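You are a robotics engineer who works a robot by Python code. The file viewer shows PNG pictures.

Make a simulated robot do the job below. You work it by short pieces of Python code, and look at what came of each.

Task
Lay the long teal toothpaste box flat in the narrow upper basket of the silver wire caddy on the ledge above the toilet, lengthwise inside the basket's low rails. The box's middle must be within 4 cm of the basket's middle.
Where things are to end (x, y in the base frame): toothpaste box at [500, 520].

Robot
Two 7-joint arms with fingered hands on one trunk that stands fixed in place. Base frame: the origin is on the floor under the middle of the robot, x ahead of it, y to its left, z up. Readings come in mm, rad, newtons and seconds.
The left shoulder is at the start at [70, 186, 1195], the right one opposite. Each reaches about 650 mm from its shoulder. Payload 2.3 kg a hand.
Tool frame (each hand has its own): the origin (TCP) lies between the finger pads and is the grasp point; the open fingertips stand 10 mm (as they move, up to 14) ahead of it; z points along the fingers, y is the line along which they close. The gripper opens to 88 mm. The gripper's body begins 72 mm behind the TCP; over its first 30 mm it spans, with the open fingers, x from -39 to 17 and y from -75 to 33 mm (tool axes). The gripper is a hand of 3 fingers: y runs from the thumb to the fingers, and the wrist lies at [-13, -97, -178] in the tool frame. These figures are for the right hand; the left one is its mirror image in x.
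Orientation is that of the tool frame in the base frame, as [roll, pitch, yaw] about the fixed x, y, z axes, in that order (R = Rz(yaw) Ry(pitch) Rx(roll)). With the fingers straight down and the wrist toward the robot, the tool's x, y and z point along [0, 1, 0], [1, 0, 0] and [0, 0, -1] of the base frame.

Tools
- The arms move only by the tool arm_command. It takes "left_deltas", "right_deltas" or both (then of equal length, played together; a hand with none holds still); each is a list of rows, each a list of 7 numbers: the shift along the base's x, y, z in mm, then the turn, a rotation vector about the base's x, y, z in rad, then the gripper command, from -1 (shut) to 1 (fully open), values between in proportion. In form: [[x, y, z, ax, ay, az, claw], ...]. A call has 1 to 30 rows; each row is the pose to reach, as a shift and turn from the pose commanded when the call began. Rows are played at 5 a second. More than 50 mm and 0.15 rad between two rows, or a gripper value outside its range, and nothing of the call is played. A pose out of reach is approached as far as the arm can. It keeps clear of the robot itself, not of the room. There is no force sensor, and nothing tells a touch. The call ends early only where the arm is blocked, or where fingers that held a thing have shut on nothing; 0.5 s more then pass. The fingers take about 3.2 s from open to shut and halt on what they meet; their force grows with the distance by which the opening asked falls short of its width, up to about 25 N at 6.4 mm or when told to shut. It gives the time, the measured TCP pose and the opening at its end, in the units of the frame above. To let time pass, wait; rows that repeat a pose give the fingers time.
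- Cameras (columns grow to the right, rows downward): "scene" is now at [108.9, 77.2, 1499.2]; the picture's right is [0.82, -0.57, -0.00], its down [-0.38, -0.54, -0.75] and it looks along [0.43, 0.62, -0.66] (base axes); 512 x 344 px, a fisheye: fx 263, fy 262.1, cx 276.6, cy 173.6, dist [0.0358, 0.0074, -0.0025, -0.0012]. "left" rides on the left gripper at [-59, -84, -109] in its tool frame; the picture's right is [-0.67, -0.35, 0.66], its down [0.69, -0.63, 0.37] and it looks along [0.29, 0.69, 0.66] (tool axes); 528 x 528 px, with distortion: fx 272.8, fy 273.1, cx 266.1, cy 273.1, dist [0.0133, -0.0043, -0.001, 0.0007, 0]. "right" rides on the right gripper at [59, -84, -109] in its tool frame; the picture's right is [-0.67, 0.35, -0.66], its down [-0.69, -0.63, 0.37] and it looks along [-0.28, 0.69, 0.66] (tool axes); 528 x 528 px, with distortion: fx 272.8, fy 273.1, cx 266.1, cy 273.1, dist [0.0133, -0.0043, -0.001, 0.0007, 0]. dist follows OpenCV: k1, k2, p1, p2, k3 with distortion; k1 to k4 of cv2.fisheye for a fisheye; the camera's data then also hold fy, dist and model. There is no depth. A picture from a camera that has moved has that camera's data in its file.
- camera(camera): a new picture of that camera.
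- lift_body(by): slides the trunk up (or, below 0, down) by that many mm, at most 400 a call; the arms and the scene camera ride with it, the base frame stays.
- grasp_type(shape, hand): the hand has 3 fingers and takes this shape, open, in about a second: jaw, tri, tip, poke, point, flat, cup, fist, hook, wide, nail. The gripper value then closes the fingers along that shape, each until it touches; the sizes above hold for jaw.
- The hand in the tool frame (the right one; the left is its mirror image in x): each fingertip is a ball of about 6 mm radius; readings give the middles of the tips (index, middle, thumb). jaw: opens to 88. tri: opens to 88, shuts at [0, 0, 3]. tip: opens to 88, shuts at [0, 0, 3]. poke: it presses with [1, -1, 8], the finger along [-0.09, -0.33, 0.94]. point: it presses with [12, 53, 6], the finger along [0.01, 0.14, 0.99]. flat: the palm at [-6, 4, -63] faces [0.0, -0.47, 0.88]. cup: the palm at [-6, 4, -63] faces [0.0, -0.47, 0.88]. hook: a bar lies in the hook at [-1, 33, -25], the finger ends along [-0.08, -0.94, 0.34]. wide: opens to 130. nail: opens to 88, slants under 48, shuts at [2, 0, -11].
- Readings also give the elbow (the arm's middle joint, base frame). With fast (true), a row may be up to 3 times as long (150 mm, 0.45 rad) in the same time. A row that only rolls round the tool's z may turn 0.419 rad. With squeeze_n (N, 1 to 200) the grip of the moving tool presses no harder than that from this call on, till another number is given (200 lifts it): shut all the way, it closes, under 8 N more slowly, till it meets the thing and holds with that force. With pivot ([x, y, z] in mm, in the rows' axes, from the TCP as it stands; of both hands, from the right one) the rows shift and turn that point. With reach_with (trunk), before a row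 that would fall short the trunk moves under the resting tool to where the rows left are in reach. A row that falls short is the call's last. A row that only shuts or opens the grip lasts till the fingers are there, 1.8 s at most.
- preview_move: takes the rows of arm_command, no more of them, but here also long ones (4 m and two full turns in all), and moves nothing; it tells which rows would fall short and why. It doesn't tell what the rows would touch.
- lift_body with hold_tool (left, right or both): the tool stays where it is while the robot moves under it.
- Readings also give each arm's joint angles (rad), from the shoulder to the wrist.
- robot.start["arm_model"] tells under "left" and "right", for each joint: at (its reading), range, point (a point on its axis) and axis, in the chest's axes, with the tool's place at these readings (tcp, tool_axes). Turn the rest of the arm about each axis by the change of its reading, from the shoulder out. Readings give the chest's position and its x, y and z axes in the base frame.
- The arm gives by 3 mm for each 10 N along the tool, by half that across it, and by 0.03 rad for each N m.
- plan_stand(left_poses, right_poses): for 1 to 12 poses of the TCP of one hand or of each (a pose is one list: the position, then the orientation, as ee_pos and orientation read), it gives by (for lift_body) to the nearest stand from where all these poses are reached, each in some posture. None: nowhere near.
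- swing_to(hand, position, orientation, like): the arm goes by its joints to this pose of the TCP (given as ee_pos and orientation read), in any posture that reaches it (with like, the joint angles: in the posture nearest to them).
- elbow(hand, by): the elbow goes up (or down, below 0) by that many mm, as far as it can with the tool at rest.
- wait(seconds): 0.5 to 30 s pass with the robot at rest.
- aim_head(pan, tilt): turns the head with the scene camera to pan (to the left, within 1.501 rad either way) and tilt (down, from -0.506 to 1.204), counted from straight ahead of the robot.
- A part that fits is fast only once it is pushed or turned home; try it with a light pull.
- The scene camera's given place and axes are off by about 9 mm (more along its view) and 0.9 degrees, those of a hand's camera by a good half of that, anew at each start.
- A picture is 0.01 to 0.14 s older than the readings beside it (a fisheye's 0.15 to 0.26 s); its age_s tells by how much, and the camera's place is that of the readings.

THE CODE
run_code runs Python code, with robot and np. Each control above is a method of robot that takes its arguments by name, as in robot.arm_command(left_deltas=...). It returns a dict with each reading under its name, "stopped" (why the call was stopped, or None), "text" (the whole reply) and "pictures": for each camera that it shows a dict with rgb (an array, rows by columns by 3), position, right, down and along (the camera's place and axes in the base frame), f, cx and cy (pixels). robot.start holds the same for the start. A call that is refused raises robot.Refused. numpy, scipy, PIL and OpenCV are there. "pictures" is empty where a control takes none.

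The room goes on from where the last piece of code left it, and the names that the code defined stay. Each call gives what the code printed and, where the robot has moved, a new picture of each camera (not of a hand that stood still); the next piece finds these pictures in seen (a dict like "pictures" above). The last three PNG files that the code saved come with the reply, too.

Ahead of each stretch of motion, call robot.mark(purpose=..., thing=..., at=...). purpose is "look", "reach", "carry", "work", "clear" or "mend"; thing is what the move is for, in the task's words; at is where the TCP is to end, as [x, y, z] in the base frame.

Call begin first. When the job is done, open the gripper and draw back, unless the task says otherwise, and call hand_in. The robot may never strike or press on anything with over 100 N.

Request:
begin()

```text
The code runs in /workdir/runs/start0.
time: 0.0
left_ee_pos: [336.8, 186.0, 1342.9]
left_orientation: [-3.139, 0.002, 1.571]
left_gripper_width: 87.3
left_shape: jaw
left_fingertips: [[-5.3, 48.6, 2.2], [9.7, 49.8, 3.1], [0.1, -49.9, 1.0]]
left_joint angles: [2.885, 0.679, 1.232, 1.407, 2.054, 1.752, -2.457]
left_elbow: [127.3, 314.4, 1377.0]
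right_ee_pos: [417.1, -185.0, 1150.1]
right_orientation: [-3.138, 0.001, 1.572]
right_gripper_width: 87.5
right_shape: jaw
right_fingertips: [[4.9, 48.7, 2.6], [-8.8, 50.0, 2.6], [-0.3, -49.3, 0.4]]
right_joint angles: [2.627, 0.852, 0.855, 1.977, 1.674, 1.103, -2.136]
right_elbow: [163.0, -349.9, 1330.5]
trunk travel left (down, up): [-753.0, 87.0]
chest position: [3.3, -1.0, 1195.3]
chest axes: [[1.0, 0.0, -0.0035], [0.0, 1.0, 0.0], [0.0035, 0.0, 1.0]]
head pan, tilt: [0.965, 0.716]
at 0 s; pictures: scene, right, left
```

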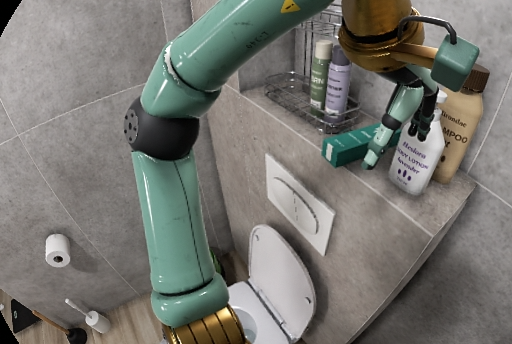

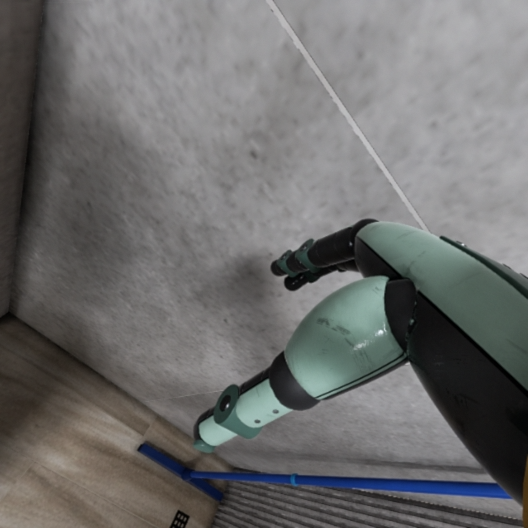

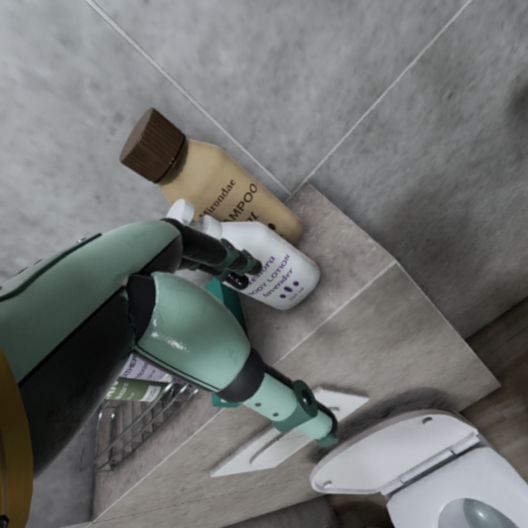

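```python
import numpy as np, cv2
from PIL import Image
s=robot.start
print(s.keys())
for k,v in s.items():
    if k not in('pictures',): print(k,v)
for k,p in s['pictures'].items():
    print(k,{a:(b if a!='rgb' else b.shape) for a,b in p.items()})
def save(p,name,sc=3,box=None):
    im=Image.fromarray(p['rgb'])
    if box: im=im.crop(box)
    im=im.resize((int(im.width*sc),int(im.height*sc)),Image.LANCZOS); im.save(name)
save(s['pictures']['scene'],'a.png',3)
save(s['pictures']['left'],'b.png',2)
```

```text
dict_keys(['stopped', 'text', 'time', 'left_ee_pos', 'left_orientation', 'left_gripper_width', 'left_shape', 'left_fingertips', 'left_joint angles', 'left_elbow', 'right_ee_pos', 'right_orientation', 'right_gripper_width', 'right_shape', 'right_fingertips', 'right_joint angles', 'right_elbow', 'trunk travel left (down, up)', 'chest position', 'chest axes', 'head pan, tilt', 'pictures', 'arm_model'])
stopped None
text time: 0.0
left_ee_pos: [336.8, 186.0, 1342.9]
left_orientation: [-3.139, 0.002, 1.571]
left_gripper_width: 87.3
left_shape: jaw
left_fingertips: [[-5.3, 48.6, 2.2], [9.7, 49.8, 3.1], [0.1, -49.9, 1.0]]
left_joint angles: [2.885, 0.679, 1.232, 1.407, 2.054, 1.752, -2.457]
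left_elbow: [127.3, 314.4, 1377.0]
right_ee_pos: [417.1, -185.0, 1150.1]
right_orientation: [-3.138, 0.001, 1.572]
right_gripper_width: 87.5
right_shape: jaw
right_fingertips: [[4.9, 48.7, 2.6], [-8.8, 50.0, 2.6], [-0.3, -49.3, 0.4]]
right_joint angles: [2.627, 0.852, 0.855, 1.977, 1.674, 1.103, -2.136]
right_elbow: [163.0, -349.9, 1330.5]
trunk travel left (down, up): [-753.0, 87.0]
chest position: [3.3, -1.0, 1195.3]
chest axes: [[1.0, 0.0, -0.0035], [0.0, 1.0, 0.0], [0.0035, 0.0, 1.0]]
head pan, tilt: [0.965, 0.716]
time 0.0
left_ee_pos [336.8, 186.0, 1342.9]
left_orientation [-3.139, 0.002, 1.571]
left_gripper_width 87.3
left_shape jaw
left_fingertips [[-5.3, 48.6, 2.2], [9.7, 49.8, 3.1], [0.1, -49.9, 1.0]]
left_joint angles [2.885, 0.679, 1.232, 1.407, 2.054, 1.752, -2.457]
left_elbow [127.3, 314.4, 1377.0]
right_ee_pos [417.1, -185.0, 1150.1]
right_orientation [-3.138, 0.001, 1.572]
right_gripper_width 87.5
right_shape jaw
right_fingertips [[4.9, 48.7, 2.6], [-8.8, 50.0, 2.6], [-0.3, -49.3, 0.4]]
right_joint angles [2.627, 0.852, 0.855, 1.977, 1.674, 1.103, -2.136]
right_elbow [163.0, -349.9, 1330.5]
trunk travel left (down, up) [-753.0, 87.0]
chest position [3.3, -1.0, 1195.3]
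chest axes [[1.0, 0.0, -0.0035], [0.0, 1.0, 0.0], [0.0035, 0.0, 1.0]]
head pan, tilt [0.965, 0.716]
arm_model {'left': {'at': [2.88433, 0.67963, 1.23185, 1.40743, 2.05373, 1.75283, -2.4576], 'range': [[-1.15192, 2.96706], [-0.40143, 2.56563], [-2.56563, 2.56563], [0.03491, 2.51327], [-2.86234, 2.86234], [-2.00713, 2.00713], [-3.00197, 3.00197]], 'point': [[65.8, 132.2, -0.1], [65.8, 186.0, -0.1], [79.2, 229.1, 51.6], [121.4, 312.9, 183.5], [157.6, 287.9, 239.7], [228.9, 198.6, 326.8], [262.2, 198.6, 283.1]], 'axis': [[0.0, -1.0, 0.0], [-0.9679, 0.0, 0.2511], [-0.1953, -0.6285, -0.7528], [0.8604, 0.2586, -0.4392], [-0.4962, 0.6215, -0.6062], [0.5024, 0.775, 0.3834], [-0.6066, -0.0001, 0.795]], 'slides': [False, False, False, False, False, False, False], 'tcp': [326.8, 186.0, 149.5], 'tool_axes': [[0.0, 1.0, 0.0002], [1.0, 0.0, 0.006], [0.006, 0.0002, -1.0]]}, 'right': {'at': [2.6262, 0.8512, 0.85469, 1.97659, 1.6729, 1.10357, -2.13663], 'range': [[-1.15192, 2.96706], [-0.40143, 2.56563], [-2.56563, 2.56563], [0.03491, 2.51327], [-2.86234, 2.86234], [-2.00713, 2.00713], [-3.00197, 3.00197]], 'point': [[65.8, -132.2, -0.1], [65.8, -185.9, -0.1], [88.0, -237.5, 39.4], [159.3, -346.6, 135.4], [218.0, -307.0, 144.6], [311.9, -198.8, 134.8], [345.2, -198.7, 91.1]], 'axis': [[0.0, -1.0, 0.0], [0.8718, 0.0, -0.4898], [0.3228, -0.7521, 0.5746], [-0.4159, 0.4326, 0.7999], [0.6537, 0.7537, -0.0677], [-0.6713, 0.5362, -0.5117], [0.6063, 0.0002, -0.7952]], 'slides': [False, False, False, False, False, False, False], 'tcp': [409.8, -186.0, -42.4], 'tool_axes': [[0.0, 1.0, 0.0003], [1.0, 0.0, 0.0056], [0.0056, 0.0003, -1.0]]}}
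scene {'position': array([ 108.9,   77.2, 1499.2]), 'right': array([ 0.8219, -0.5697, -0.0029]), 'down': array([-0.3761, -0.5388, -0.7538]), 'along': array([ 0.4279,  0.6206, -0.6571]), 'f': 263.0, 'cx': 276.6, 'cy': 173.6, 'fy': 262.1, 'dist': array([ 0.0358,  0.0074, -0.0025, -0.0012]), 'model': 'fisheye', 'age_s': 0.212, 'rgb': (344, 512, 3)}
right {'position': array([ 331.9, -126.9, 1261.6]), 'right': array([ 0.3495, -0.6703,  0.6547]), 'down': array([-0.6294, -0.6856, -0.3659]), 'along': array([ 0.694 , -0.2841, -0.6614]), 'f': 272.8, 'cx': 266.1, 'cy': 273.1, 'fy': 273.1, 'dist': array([ 0.0133, -0.0043, -0.001 ,  0.0007,  0.    ]), 'model': 'radial', 'age_s': 0.031, 'rgb': (528, 528, 3)}
left {'position': array([ 251.8,  126.8, 1452.3]), 'right': array([-0.3478, -0.6711, -0.6546]), 'down': array([-0.631,  0.684, -0.366]), 'along': array([ 0.6935,  0.2858, -0.6614]), 'f': 272.8, 'cx': 266.1, 'cy': 273.1, 'fy': 273.1, 'dist': array([ 0.0133, -0.0043, -0.001 ,  0.0007,  0.    ]), 'model': 'radial', 'age_s': 0.049, 'rgb': (528, 528, 3)}
at 0 s; pictures: a.png, b.png
```

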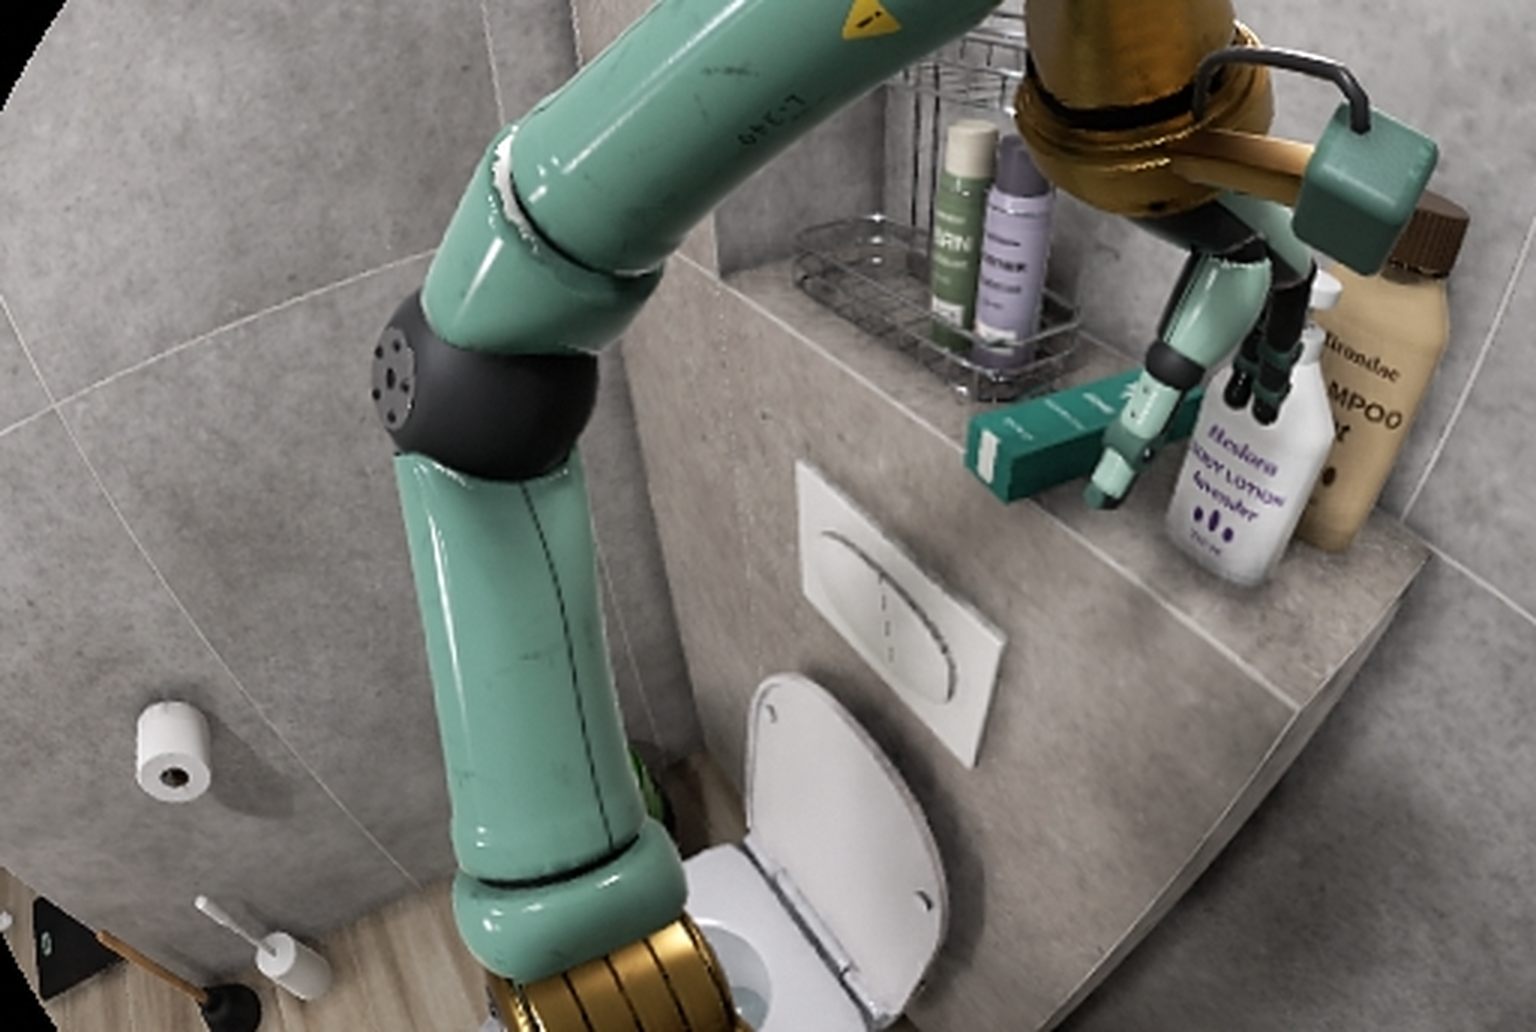

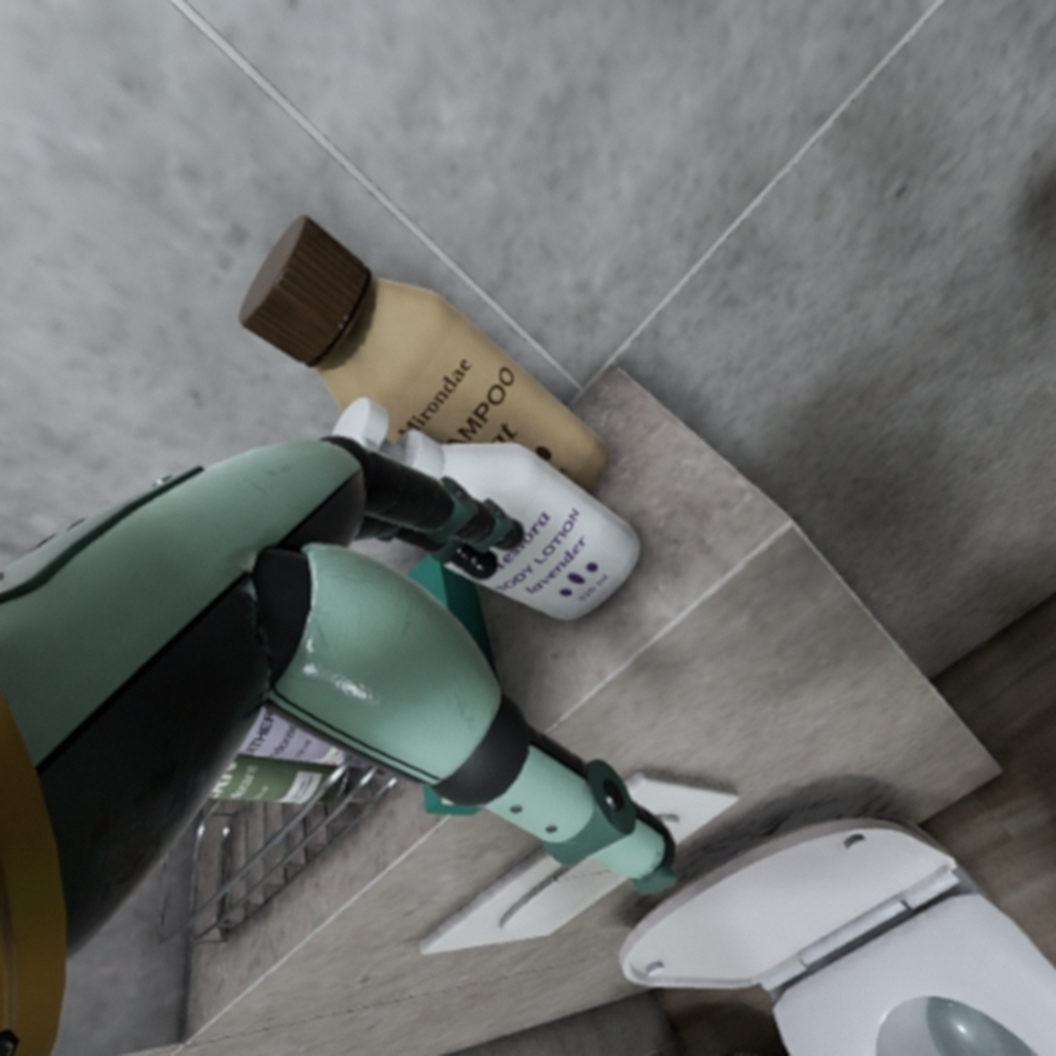

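```python
from scipy.spatial.transform import Rotation as Rot
def K(p): return np.array([[p['f'],0,p['cx']],[0,p.get('fy',p['f']),p['cy']],[0,0,1.]])
def Rc(p): return np.array([p['right'],p['down'],p['along']]).T
def ray(p,u,v):
    pt=np.array([[[u,v]]],float)
    if p['model']=='fisheye': n=cv2.fisheye.undistortPoints(pt,K(p),np.array(p['dist'],float))
    else: n=cv2.undistortPoints(pt,K(p),np.array(p['dist'],float))
    d=Rc(p)@np.array([n[0,0,0],n[0,0,1],1.]); return np.array(p['position'],float),d/np.linalg.norm(d)
def proj(p,X):
    X=np.atleast_2d(np.array(X,float)); c=(X-p['position'])@Rc(p)
    if p['model']=='fisheye': uv,_=cv2.fisheye.projectPoints(c.reshape(-1,1,3),np.zeros(3),np.zeros(3),K(p),np.array(p['dist'],float))
    else: uv,_=cv2.projectPoints(c.reshape(-1,1,3),np.zeros(3),np.zeros(3),K(p),np.array(p['dist'],float))
    return uv.reshape(-1,2)
def tri(*rs):
    A=np.zeros((3,3));b=np.zeros(3)
    for o,d in rs:
        M=np.eye(3)-np.outer(d,d);A+=M;b+=M@o
    X=np.linalg.solve(A,b)
    return X.round(1),[round(float(np.linalg.norm(np.cross(X-o,d))),1) for o,d in rs]
def onp(r,ax,val):
    o,d=r; return (o+d*(val-o[ax])/d[ax]).round(1)
S0=s['pictures']['scene'];L0=s['pictures']['left']
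def sp(x,y,sc,off=(0,0)): return ((x+.5)/sc-.5+off[0],(y+.5)/sc-.5+off[1])
for n,a,b in [('ledge front corner',(1298,711),(791,523)),('ledge back corner',(1430,549),(617,366)),('plate TR',(1006,636),(739,796)),('plate TL',(797,460),(421,946)),('box low',(1005,503),(476,813))]:
    print(n,tri(ray(S0,*sp(*a,3)),ray(L0,*sp(*b,2))))
save(S0,'a.png',6,(250,0,450,200))
save(L0,'b.png',5,(70,250,290,490))
```

```text
ledge front corner (array([ 387.8,  108.8, 1222.3]), [3.8, 3.8])
ledge back corner (array([ 532.6,  108.4, 1244.3]), [5.5, 5.5])
plate TR (array([ 303.3,  207. , 1235.6]), [11.2, 11.2])
plate TL (array([ 382.9,  523.1, 1111. ]), [0.4, 0.4])
box low (array([ 348.5,  279.2, 1263.3]), [12.3, 12.3])
at 0 s; pictures: a.png, b.png
```

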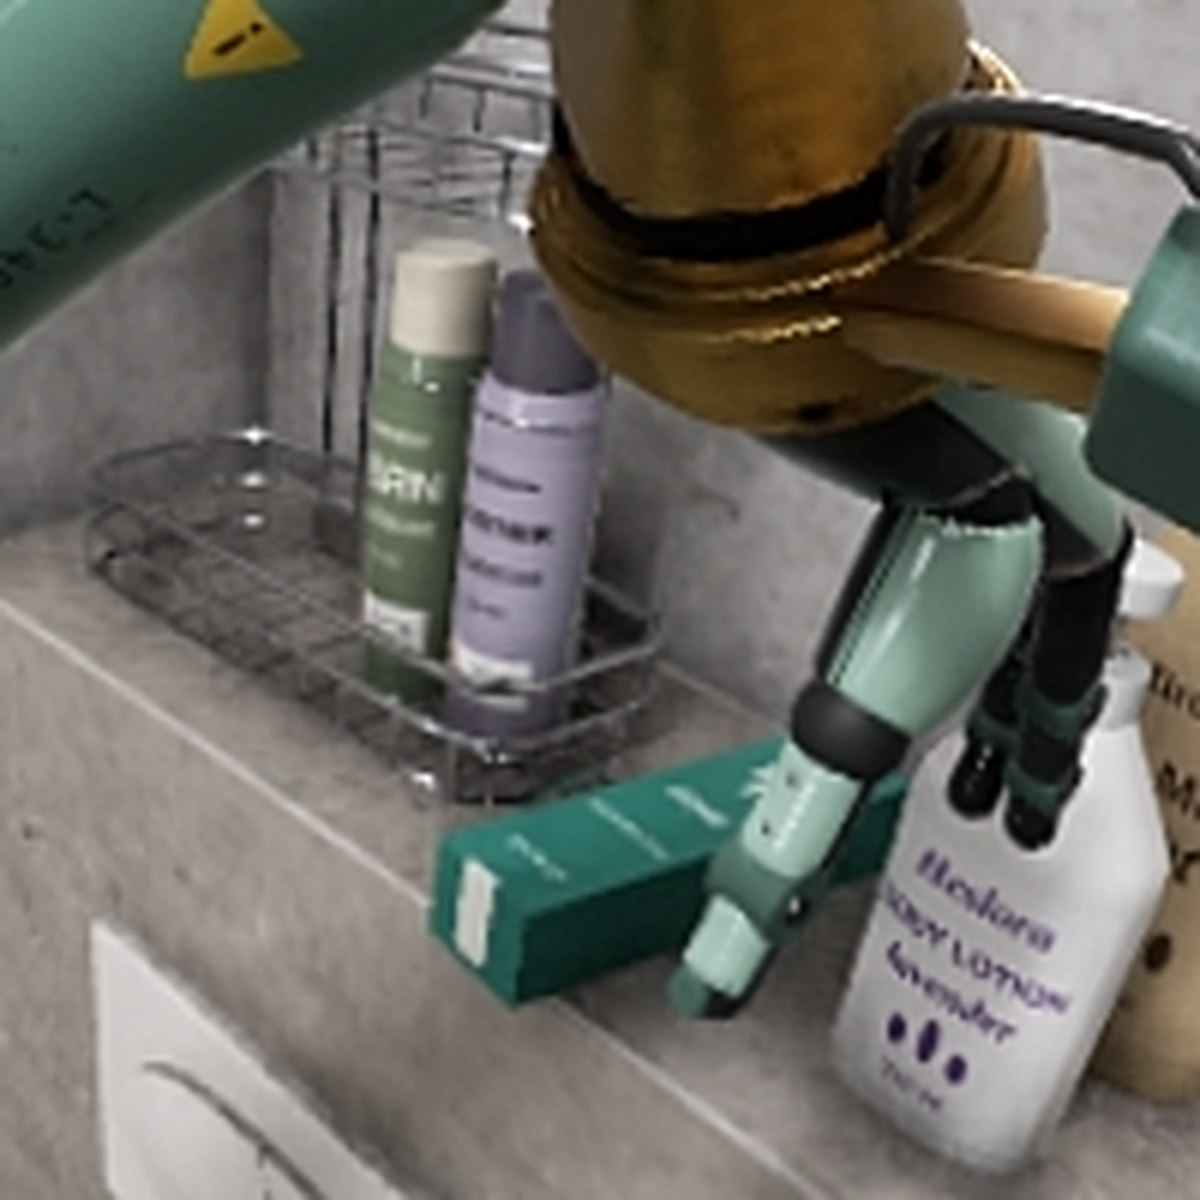

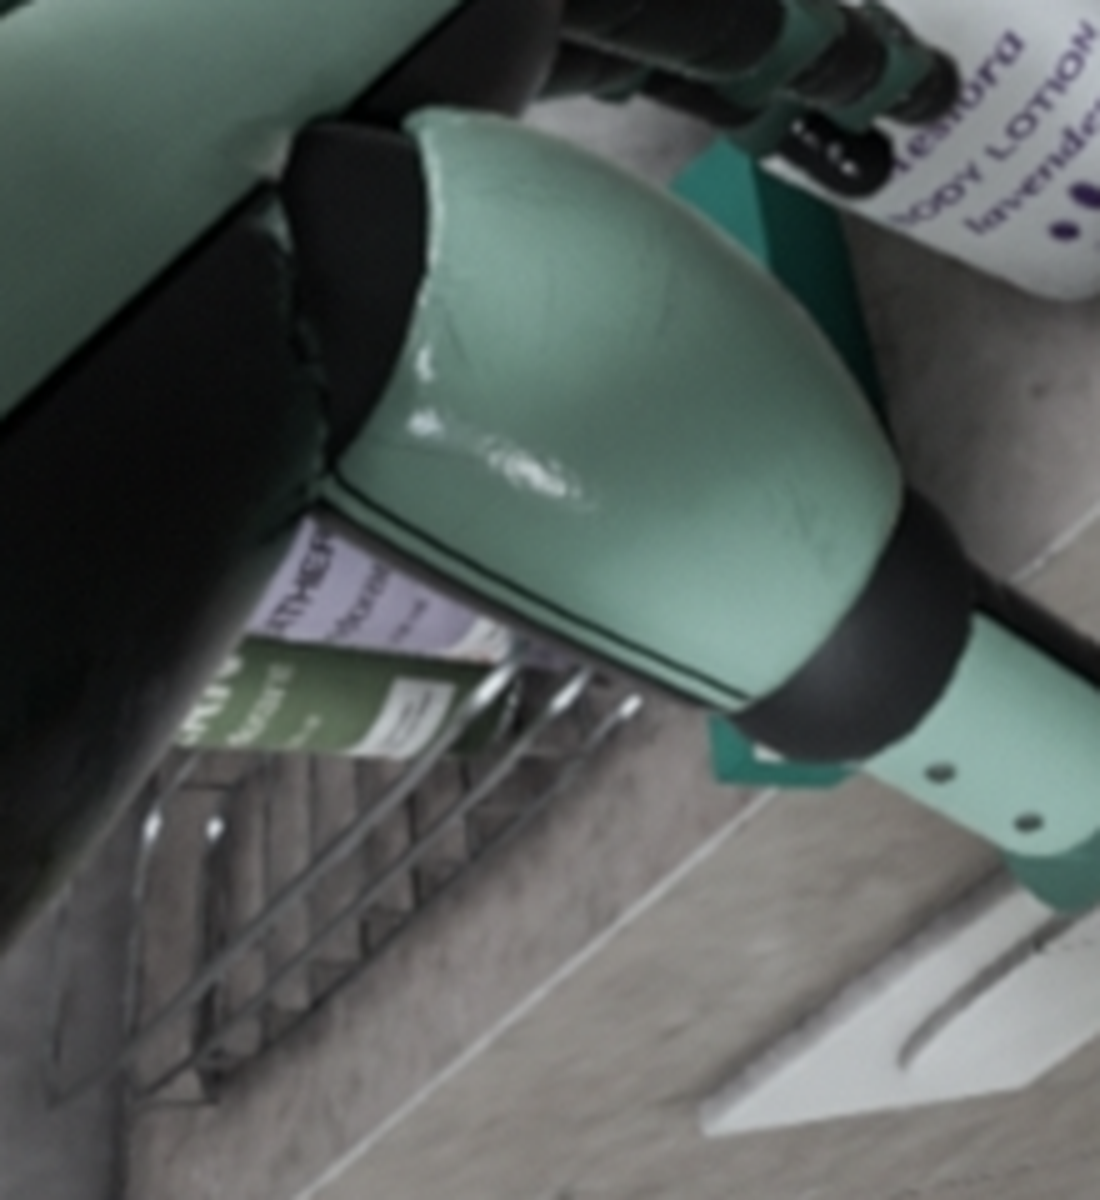

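```python
def A6(x,y): return ray(S0,*sp(x,y,6,(250,0)))
def B5(x,y): return ray(L0,*sp(x,y,5,(70,250)))
def A3(x,y): return ray(S0,*sp(x,y,3))
def B2(x,y): return ray(L0,*sp(x,y,2))
print('box top-left front',tri(A6(443,833),B5(716,782)))
print('box bot-left front',tri(A6(430,930),B5(836,787)))
print('plate BL?',tri(A3(802,592),B2(548,936)))
print('plate TR',tri(A3(1006,636),B2(638,775)))
print('plate BR',tri(A3(974,768),B2(739,796)))
print('ledge far corner',tri(A3(720,280),B2(187,1042)))
print('lotion logo',tri(A3(1214,523),B2(579,579)))
print('hl',tri(A6(424,781),B5(630,706)))
for z in (1180,1200,1220,1240):
    print('z',z)
    print(' S corner',onp(A3(1298,711),2,z),onp(A3(1430,549),2,z),onp(A3(720,280),2,z))
    print(' L corner',onp(B2(791,523),2,z),onp(B2(617,366),2,z),onp(B2(187,1042),2,z))
    print(' box S',onp(A6(430,930),2,z),onp(A6(512,1008),2,z),onp(A6(870,875),2,z),' L',onp(B5(836,787),2,z),onp(B5(845,215),2,z),onp(B5(890,430),2,z))
```

```text
box top-left front (array([ 370.4,  322.8, 1267.4]), [0.9, 0.9])
box bot-left front (array([ 372.1,  324.8, 1233. ]), [0.6, 0.6])
plate BL? (array([370.2, 504. , 979.9]), [1.2, 1.2])
plate TR (array([ 375.7,  275.6, 1131.8]), [1.8, 1.8])
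plate BR (array([373.2, 274.6, 980.3]), [3.4, 3.4])
ledge far corner (array([ 385.7,  642.9, 1228.3]), [1.4, 1.4])
lotion logo (array([ 407.7,  191.7, 1268.9]), [2.0, 2.0])
hl (array([ 428.2,  387.9, 1229.7]), [2.0, 2.0])
z 1180
 S corner [ 433.1  109.8 1180. ] [ 648.2  111.4 1180. ] [ 436.9  747.4 1180. ]
 L corner [ 410.6  109.6 1180. ] [ 611.8  108.5 1180. ] [ 413.4  750.1 1180. ]
 box S [ 425.   375.2 1180. ] [ 418.9  329.  1180. ] [ 591.6  305.8 1180. ]  L [ 400.9  371.7 1180. ] [ 551.2  303.1 1180. ] [ 474.3  316.4 1180. ]
z 1200
 S corner [ 412.8  107.7 1200. ] [ 614.5  109.2 1200. ] [ 416.3  705.5 1200. ]
 L corner [ 398.9  110.9 1200. ] [ 585.3  109.8 1200. ] [ 401.6  704.3 1200. ]
 box S [ 405.2  356.5 1200. ] [ 399.4  313.2 1200. ] [ 561.3  291.4 1200. ]  L [ 390.   353.7 1200. ] [ 529.3  290.1 1200. ] [ 458.   302.5 1200. ]
z 1220
 S corner [ 392.5  105.7 1220. ] [ 580.7  107.1 1220. ] [ 395.8  663.5 1220. ]
 L corner [ 387.3  112.2 1220. ] [ 558.9  111.2 1220. ] [ 389.7  658.5 1220. ]
 box S [ 385.4  337.9 1220. ] [ 380.   297.4 1220. ] [ 531.1  277.1 1220. ]  L [ 379.   335.7 1220. ] [ 507.3  277.2 1220. ] [ 441.6  288.5 1220. ]
z 1240
 S corner [ 372.2  103.6 1240. ] [ 546.9  104.9 1240. ] [ 375.2  621.5 1240. ]
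 L corner [ 375.6  113.4 1240. ] [ 532.5  112.5 1240. ] [ 377.8  612.7 1240. ]
 box S [ 365.6  319.2 1240. ] [ 360.6  281.6 1240. ] [ 500.8  262.8 1240. ]  L [ 368.1  317.7 1240. ] [ 485.3  264.2 1240. ] [ 425.3  274.6 1240. ]
at 0 s; pictures: none, as the robot has not moved
```

```python
save(S0,'a.png',14,(285,0,365,60))
for n,(x,y) in dict(a=(280,160),b=(400,125),c=(525,150),d=(520,222),e=(440,70),f=(540,85),g=(370,180),can1=(445,255),can2=(535,280)).items():
    print(n,[onp(A6(x,y),0,X) for X in (470,500,530)])
for n,(x,y) in dict(a=(255,435),b=(255,480),c=(255,520),d=(655,645),e=(650,690),f=(525,688),g=(490,748),h=(424,781),i=(90,490),j=(100,570)).items():
    print(n,[onp(A6(x,y),2,Z) for Z in (1232,1250,1270)])
M=s['arm_model']['left']
def fk(q,chest=np.array([3.3,-1,1195.3]),CA=np.array(s['chest axes'])):
    P=[np.array(p) for p in M['point']];Ax=[np.array(a)/np.linalg.norm(a) for a in M['axis']]
    R=np.eye(3);t=np.zeros(3);pts=[]
    for i in range(7):
        pts.append(R@P[i]+t)
        Ri=Rot.from_rotvec(Ax[i]*(q[i]-M['at'][i])).as_matrix()
        t=R@(P[i]-Ri@P[i])+t;R=R@Ri
    tcp=R@np.array(M['tcp'])+t;Rt=R@np.array(M['tool_axes']).T
    return CA.T@tcp+chest,CA.T@Rt,np.array([CA.T@p+chest for p in pts])
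print(fk(s['left_joint angles']))
for q4 in (0.035,0.1,0.2,0.3,0.4,0.5,0.7):
    q=list(M['at']);q[3]=q4;_,_,p=fk(q);print(q4,np.linalg.norm(p[5]-p[1]))
```

```text
a [array([ 470. ,  526.8, 1406. ]), array([ 500. ,  564.1, 1398.3]), array([ 530. ,  601.5, 1390.5])]
b [array([ 470. ,  466.7, 1426.9]), array([ 500. ,  499. , 1420.9]), array([ 530. ,  531.4, 1414.9])]
c [array([ 470. ,  412.2, 1427.6]), array([ 500. ,  440. , 1421.7]), array([ 530. ,  467.9, 1415.8])]
d [array([ 470. ,  411.7, 1405.4]), array([ 500. ,  439.5, 1397.6]), array([ 530. ,  467.3, 1389.8])]
e [array([ 470. ,  450. , 1446.9]), array([ 500. ,  481. , 1442.6]), array([ 530. ,  512. , 1438.3])]
f [array([ 470. ,  408.4, 1448. ]), array([ 500. ,  435.9, 1443.7]), array([ 530. ,  463.4, 1439.5])]
g [array([ 470. ,  479.6, 1406.4]), array([ 500. ,  513.1, 1398.7]), array([ 530. ,  546.5, 1390.9])]
can1 [array([ 470. ,  442.5, 1388.3]), array([ 500. ,  472.9, 1379. ]), array([ 530. ,  503.2, 1369.8])]
can2 [array([ 470. ,  403.5, 1389.1]), array([ 500. ,  430.6, 1379.9]), array([ 530. ,  457.7, 1370.8])]
a [array([ 589. ,  688.8, 1232. ]), array([ 556.7,  647.6, 1250. ]), array([ 520.8,  601.9, 1270. ])]
b [array([ 548.8,  636.7, 1232. ]), array([ 519.2,  599. , 1250. ]), array([ 486.3,  557.1, 1270. ])]
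c [array([ 517.8,  596.4, 1232. ]), array([ 490.2,  561.4, 1250. ]), array([ 459.6,  522.6, 1270. ])]
d [array([ 575.4,  414.7, 1232. ]), array([ 544.,  392., 1250.]), array([ 509.1,  366.7, 1270. ])]
e [array([ 543.8,  390.4, 1232. ]), array([ 514.5,  369.3, 1250. ]), array([ 482. ,  345.9, 1270. ])]
f [array([ 503.3,  416.3, 1232. ]), array([ 476.7,  393.5, 1250. ]), array([ 447.2,  368.1, 1270. ])]
g [array([ 461.1,  391.8, 1232. ]), array([ 437.3,  370.6, 1250. ]), array([ 411. ,  347.1, 1270. ])]
h [array([ 427.2,  388.2, 1232. ]), array([ 405.8,  367.2, 1250. ]), array([ 381.9,  344. , 1270. ])]
i [array([ 478.2,  669.8, 1232. ]), array([ 453.3,  629.9, 1250. ]), array([ 425.7,  585.5, 1270. ])]
j [array([ 431.6,  588.9, 1232. ]), array([ 409.9,  554.5, 1250. ]), array([ 385.7,  516.2, 1270. ])]
(array([ 330.62178819,  184.70585254, 1343.98359719]), array([[ 8.60792305e-05,  1.00001671e+00,  3.85067938e-03],
       [ 9.99999889e-01, -8.29356766e-05, -5.05166516e-04],
       [-5.04832802e-04,  3.85072167e-03, -1.00001660e+00]]), array([[  69.09965   ,  131.2       , 1194.9697    ],
       [  69.09965   ,  185.        , 1194.9697    ],
       [  82.6528796 ,  228.0663442 , 1246.65814109],
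       [ 125.23667269,  311.77831554, 1378.49156454],
       [ 161.58219578,  286.76350309, 1434.59144728],
       [ 233.10357848,  197.43929501, 1521.48576713],
       [ 266.30977573,  197.4056205 , 1477.71403758]]))
0.035 440.83779875782034
0.1 441.85287037165045
0.2 442.50448712188415
0.3 442.05180216623546
0.4 440.49595072441525
0.5 437.8408386585094
0.7 429.26224753106544
at 0 s; pictures: a.png
```

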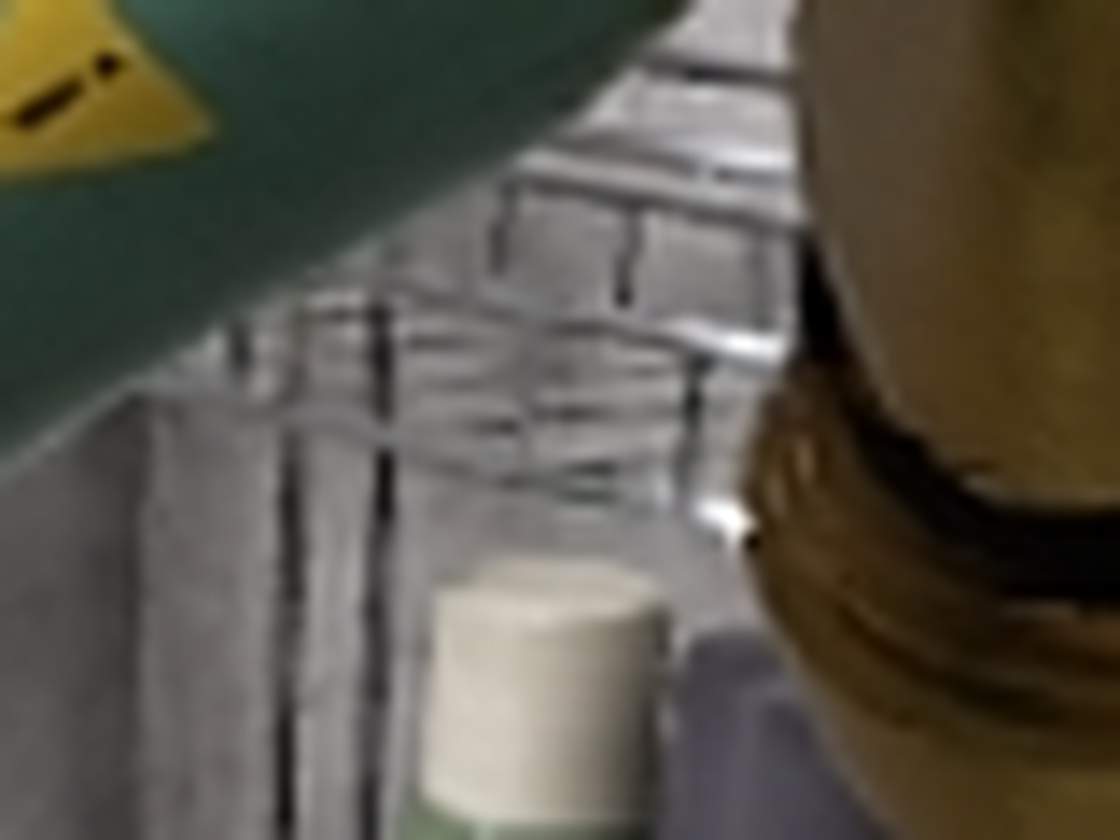

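```python
from scipy.optimize import least_squares
lo=np.array(M['range'])[:,0];hi=np.array(M['range'])[:,1]
def Rtool(head,pitch,roll=0):
    # head: heading of the box axis (deg), pitch: slant of fingers from vertical toward the heading, roll about the box axis
    h=np.radians(head);p=np.radians(pitch)
    a=np.array([np.cos(h),np.sin(h),0]);z=a*np.sin(p)+np.array([0,0,-np.cos(p)]);y=np.array([np.sin(h),-np.cos(h),0])
    R=np.array([np.cross(y,z),y,z]).T
    return Rot.from_rotvec(a*np.radians(roll)).as_matrix()@R
def rpy(R): return Rot.from_matrix(R).as_euler('xyz')
CH=np.array([9.5,0.3,1281.])
def ik(pos,R,q0,chest=CH,w=0.5):
    def f(q):
        p,Rt,_=fk(q,chest)
        return np.r_[p-pos,200*Rot.from_matrix(Rt@R.T).as_rotvec(),w*(q-q0)]
    r=least_squares(f,np.clip(q0,lo+.03,hi-.03),bounds=(lo+.02,hi-.02))
    return r.x,np.linalg.norm(r.fun[:6])
q0=np.array(s['left_joint angles'])
np.set_printoptions(precision=2,suppress=True,linewidth=160)
for pit in (45,55,60,65,70):
    print('pitch',pit)
    q=q0
    for n,pos,hd in (('pre',[340,312,1320],-8),('pick',[425,302,1252],-8),('above',[500,480,1475],90),('place',[500,480,1432],90)):
        R=Rtool(hd,pit);q,e=ik(np.array(pos,float),R,q);pts=fk(q,CH)[2]
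        wr=np.array(pos)+R@np.array([13,-97,-178])
        print('  ',n,q,round(e,1),'elbow',pts[3].round(),'wrist',wr.round(),round(np.linalg.norm(wr-pts[1])))
    print(robot.plan_stand(left_poses=[[425,302,1252,*rpy(Rtool(-8,pit))],[500,480,1475,*rpy(Rtool(90,pit))],[500,480,1432,*rpy(Rtool(90,pit))]])['text'])
```

```text
pitch 45
   pre [ 1.93  1.03  2.55  2.49  1.84  1.91 -2.98] 193.5 elbow [ 188.  376. 1344.] wrist [ 238.  424. 1455.] 337
   pick [ 2.95  0.73 -0.3   1.51  0.4  -1.11 -2.71] 0.0 elbow [ 129.  344. 1439.] wrist [ 323.  414. 1387.] 353
   above [ 2.44  0.31 -0.61  0.21  0.03 -1.09 -0.84] 38.5 elbow [ 228.  269. 1432.] wrist [ 403.  363. 1610.] 497
   place [ 2.38  0.34 -0.51  0.21 -0.06 -1.1  -0.81] 19.2 elbow [ 236.  274. 1420.] wrist [ 403.  363. 1567.] 470
by: None
pitch 55
   pre [ 1.98  1.02  2.55  2.49  1.79  1.91 -2.98] 195.7 elbow [ 188.  375. 1350.] wrist [ 216.  427. 1433.] 318
   pick [ 2.95  0.72 -0.4   1.56  0.61 -1.1  -2.98] 9.1 elbow [ 128.  344. 1440.] wrist [ 301.  417. 1365.] 334
   above [ 2.38  0.26 -0.87  0.21  0.21 -1.04 -0.89] 23.1 elbow [ 235.  263. 1428.] wrist [ 403.  342. 1588.] 475
   place [ 2.32  0.28 -0.84  0.21  0.19 -1.04 -0.86] 4.2 elbow [ 244.  266. 1416.] wrist [ 403.  342. 1545.] 449
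by: None
pitch 60
   pre [ 2.95  1.3   0.45  2.49  0.59  0.67 -2.98] 187.7 elbow [ 110.  404. 1347.] wrist [ 207.  429. 1420.] 309
   pick [ 2.95  0.83 -0.32  1.53  0.53 -1.08 -2.98] 19.5 elbow [ 126.  360. 1423.] wrist [ 292.  419. 1352.] 326
   above [ 2.37  0.25 -0.83  0.21  0.11 -1.   -0.89] 15.4 elbow [ 238.  260. 1425.] wrist [ 403.  332. 1575.] 464
   place [ 2.39  0.17 -0.83  0.49  0.11 -0.85 -0.87] 0.0 elbow [ 238.  241. 1433.] wrist [ 403.  332. 1532.] 438
by: None
pitch 65
   pre [ 2.95  1.36  0.41  2.49  0.44  0.62 -2.98] 183.8 elbow [ 107.  408. 1331.] wrist [ 199.  430. 1407.] 301
   pick [ 2.95  0.97 -0.22  1.5   0.41 -1.05 -2.98] 28.2 elbow [ 122.  378. 1400.] wrist [ 284.  420. 1339.] 319
   above [ 2.35  0.24 -0.78  0.21 -0.   -0.97 -0.88] 7.7 elbow [ 242.  257. 1423.] wrist [ 403.  324. 1562.] 453
   place [ 2.45  0.08 -0.8   0.72 -0.01 -0.66 -0.83] 0.0 elbow [ 232.  222. 1445.] wrist [ 403.  324. 1519.] 428
by: None
pitch 70
   pre [ 2.95  1.44  0.37  2.49  0.29  0.58 -2.98] 179.7 elbow [ 104.  412. 1313.] wrist [ 192.  431. 1393.] 293
   pick [ 2.59  1.74  0.88  1.78 -0.74 -0.95 -2.24] 0.0 elbow [  77.  415. 1255.] wrist [ 277.  421. 1325.] 313
   above [ 2.36  0.34  0.39  0.23 -1.31 -1.01 -0.75] 0.1 elbow [ 244.  255. 1421.] wrist [ 403.  317. 1548.] 443
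   place [ 2.6   0.44  0.21  0.88 -1.53 -0.88 -0.27] 0.0 elbow [ 202.  279. 1449.] wrist [ 403.  317. 1505.] 418
by: None
at 0 s; pictures: scene
```

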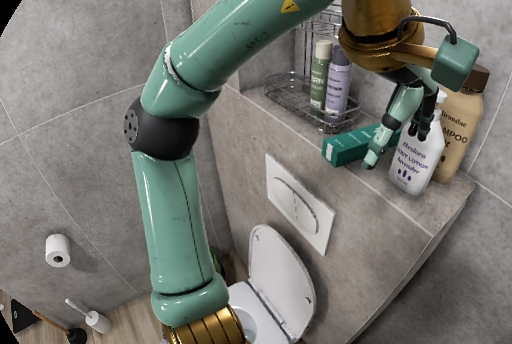

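```python
rng=np.random.default_rng(0)
def allik(pos,R,n=40,chest=CH):
    out=[]
    for i in range(n):
        q,e=ik(np.array(pos,float),R,rng.uniform(lo,hi),chest,w=0.05)
        if e<0.5: out.append(q)
    return sorted(out,key=lambda q:(q[5]>0,fk(q,chest)[2][3][2]))
for n,pos,R in (('pre',[340,315,1335],Rtool(-8,58,-8)),('pick',[430,302,1252],Rtool(-8,58,-8)),('place',[500,485,1432],Rtool(90,58,-8))):
    print(n,(np.array(pos)+R@np.array([13,-97,-178])).round())
    for q in allik(pos,R,36): print('  ',q,fk(q,CH)[2][3].round())
```

```text
pre [ 213.  445. 1426.]
   [-0.13  1.39 -2.09  1.69 -0.82 -1.51 -1.62] [  84.  415. 1259.]
   [-1.13  1.41 -1.26  1.69 -0.66 -1.4  -1.75] [  59.  416. 1281.]
   [ 1.88  1.74  1.99  1.69 -0.64 -1.38 -1.77] [  56.  415. 1284.]
   [ 1.62  1.76  2.19  1.69 -0.58 -1.35 -1.81] [  49.  415. 1293.]
   [ 1.14  1.89  2.5   1.69 -0.39 -1.26 -1.98] [  31.  408. 1322.]
   [ 1.03  1.94  2.55  1.69 -0.31 -1.24 -2.05] [  25.  405. 1333.]
   [ 1.03  1.94  2.55  1.69 -0.31 -1.24 -2.05] [  25.  405. 1333.]
   [ 0.6   2.27  2.55  1.69  0.19 -1.21 -2.49] [  15.  370. 1404.]
   [ 0.43  2.43  2.47  1.69  0.43 -1.28 -2.71] [  24.  347. 1437.]
   [ 2.8   0.18 -1.22  1.69  1.23 -1.99  2.96] [ 157.  249. 1487.]
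   [ 2.85  0.2  -1.18  1.69  1.2  -1.94  2.98] [ 148.  252. 1489.]
   [ 2.85  0.2  -1.18  1.69  1.2  -1.94  2.98] [ 148.  252. 1489.]
   [ 2.85  0.2  -1.18  1.69  1.2  -1.94  2.98] [ 148.  252. 1489.]
   [ 2.85  0.2  -1.18  1.69  1.2  -1.94  2.98] [ 148.  252. 1489.]
   [ 0.07  1.37 -2.25  1.69  2.28  1.55  1.56] [  92.  414. 1253.]
   [2.95 1.74 1.1  1.69 2.34 1.5  1.51] [  82.  415. 1260.]
   [2.4  1.72 1.55 1.69 2.42 1.44 1.45] [  68.  416. 1272.]
   [1.03 1.94 2.55 1.69 2.83 1.24 1.1 ] [  26.  405. 1333.]
   [ 0.48  2.37  2.5   1.69 -2.79  1.25  0.5 ] [  20.  355. 1427.]
   [ 0.3   2.55  2.4   1.69 -2.54  1.36  0.29] [  38.  328. 1458.]
   [ 2.8   0.18 -1.22  1.69 -1.91  1.99 -0.18] [ 157.  249. 1486.]
   [ 2.8   0.18 -1.22  1.69 -1.91  1.99 -0.18] [ 157.  249. 1486.]
   [ 2.86  0.2  -1.17  1.69 -1.95  1.93 -0.16] [ 146.  253. 1489.]
   [ 2.95  0.24 -1.1   1.69 -2.03  1.83 -0.11] [ 127.  261. 1492.]
pick [ 303.  432. 1343.]
   [ 1.72  1.57  1.68  1.6  -0.58 -1.05 -2.12] [  98.  415. 1287.]
   [-0.58  1.57 -2.29  1.6  -0.58 -1.05 -2.12] [  98.  415. 1287.]
   [-0.55  1.57 -2.32  1.6  -0.58 -1.05 -2.12] [  98.  415. 1287.]
   [-0.33  1.58 -2.55  1.6  -0.57 -1.05 -2.13] [  98.  415. 1288.]
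   [ 2.95  1.56  0.45  1.6  -0.57 -1.05 -2.13] [  98.  415. 1288.]
   [ 2.95  1.56  0.45  1.6  -0.57 -1.05 -2.13] [  98.  415. 1288.]
   [ 2.3   0.15 -1.11  1.6   1.66 -1.99  2.88] [ 249.  242. 1421.]
   [ 2.74  0.51 -0.66  1.6   1.12 -1.4   2.98] [ 167.  310. 1452.]
   [ 2.65  0.41 -0.75  1.6   1.25 -1.53  2.93] [ 186.  292. 1452.]
   [ 2.68  0.44 -0.72  1.6   1.21 -1.49  2.94] [ 180.  298. 1453.]
   [1.11 1.57 2.3  1.6  2.56 1.06 1.02] [  98.  415. 1286.]
   [1.31 1.57 2.1  1.6  2.56 1.06 1.02] [  98.  415. 1287.]
   [1.45 1.57 1.96 1.6  2.56 1.06 1.02] [  98.  415. 1287.]
   [1.5  1.57 1.91 1.6  2.56 1.05 1.02] [  98.  415. 1287.]
   [1.79 1.57 1.62 1.6  2.56 1.05 1.02] [  98.  415. 1287.]
   [-1.13  1.57 -1.74  1.6   2.56  1.05  1.02] [  98.  415. 1287.]
   [2.28 1.57 1.13 1.6  2.56 1.05 1.02] [  98.  415. 1287.]
   [-0.64  1.57 -2.24  1.6   2.57  1.05  1.02] [  98.  415. 1287.]
   [-0.33  1.58 -2.55  1.6   2.57  1.05  1.02] [  98.  415. 1288.]
   [2.89 1.56 0.51 1.6  2.57 1.05 1.01] [  98.  415. 1288.]
   [ 2.95  0.77 -0.45  1.6  -2.39  1.14  0.05] [ 126.  353. 1431.]
   [ 2.95  0.77 -0.45  1.6  -2.39  1.14  0.05] [ 126.  353. 1431.]
   [ 2.95  0.77 -0.45  1.6  -2.39  1.14  0.05] [ 126.  353. 1431.]
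   [ 2.94  0.76 -0.46  1.6  -2.37  1.14  0.04] [ 127.  352. 1432.]
   [ 2.38  0.2  -1.02  1.6  -1.57  1.89 -0.27] [ 236.  251. 1432.]
   [ 2.88  0.68 -0.52  1.6  -2.26  1.22 -0.04] [ 139.  339. 1441.]
   [ 2.82  0.6  -0.58  1.6  -2.15  1.29 -0.1 ] [ 150.  327. 1447.]
   [ 2.66  0.42 -0.75  1.6  -1.9   1.53 -0.21] [ 185.  293. 1452.]
place [ 389.  341. 1523.]
   [ 1.92  0.15 -2.47  0.77  2.09 -1.17 -1.18] [ 280.  235. 1374.]
   [ 2.18  0.74  1.68  0.77 -2.45 -1.29 -0.46] [ 225.  323. 1389.]
   [-0.76  2.43 -2.    0.77 -2.09 -1.17 -0.35] [ 210.  320. 1410.]
   [-0.7   2.45 -2.14  0.77 -1.98 -1.12 -0.33] [ 207.  317. 1416.]
   [ 2.2   0.01 -1.63  0.77  1.26 -0.82 -1.22] [ 259.  210. 1417.]
   [ 2.49  0.66  0.83  0.77 -1.85 -1.07 -0.31] [ 203.  313. 1423.]
   [ 2.54  0.62  0.65  0.77 -1.71 -1.01 -0.29] [ 201.  307. 1431.]
   [-0.59  2.54 -2.55  0.77 -1.67 -0.99 -0.29] [ 200.  305. 1433.]
   [-0.59  2.54 -2.55  0.77 -1.67 -0.99 -0.29] [ 200.  305. 1433.]
   [ 2.38  0.04 -1.15  0.77  0.65 -0.66 -1.05] [ 239.  216. 1440.]
   [ 2.44  0.07 -0.99  0.77  0.42 -0.63 -0.95] [ 232.  221. 1446.]
   [ 2.62  0.46  0.15  0.77 -1.25 -0.82 -0.31] [ 199.  284. 1449.]
   [ 2.55  0.18 -0.6   0.77 -0.23 -0.61 -0.66] [ 215.  239. 1455.]
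   [ 1.9   0.18 -2.54  0.77 -0.99  1.19  1.98] [ 280.  239. 1371.]
   [-1.13  2.45 -0.98  0.76  0.36  1.37  2.54] [ 241.  317. 1373.]
   [-1.13  2.45 -0.98  0.76  0.36  1.37  2.54] [ 241.  317. 1373.]
   [ 1.92  0.15 -2.45  0.77 -1.07  1.16  1.96] [ 279.  234. 1375.]
   [ 1.94  0.13 -2.39  0.77 -1.13  1.13  1.95] [ 279.  231. 1378.]
   [ 2.07  0.04 -1.98  0.77 -1.52  0.97  1.9 ] [ 271.  216. 1399.]
   [2.28 0.74 1.43 0.77 0.87 1.24 2.74] [ 218.  323. 1399.]
   [-0.84  2.41 -1.78  0.76  0.91  1.22  2.75] [ 216.  323. 1401.]
   [2.5  0.65 0.79 0.77 1.31 1.06 2.84] [ 203.  312. 1425.]
   [ 2.56  0.19 -0.55  0.76  2.84  0.62  2.51] [ 214.  242. 1456.]
at 0 s; pictures: none, as the robot has not moved
```

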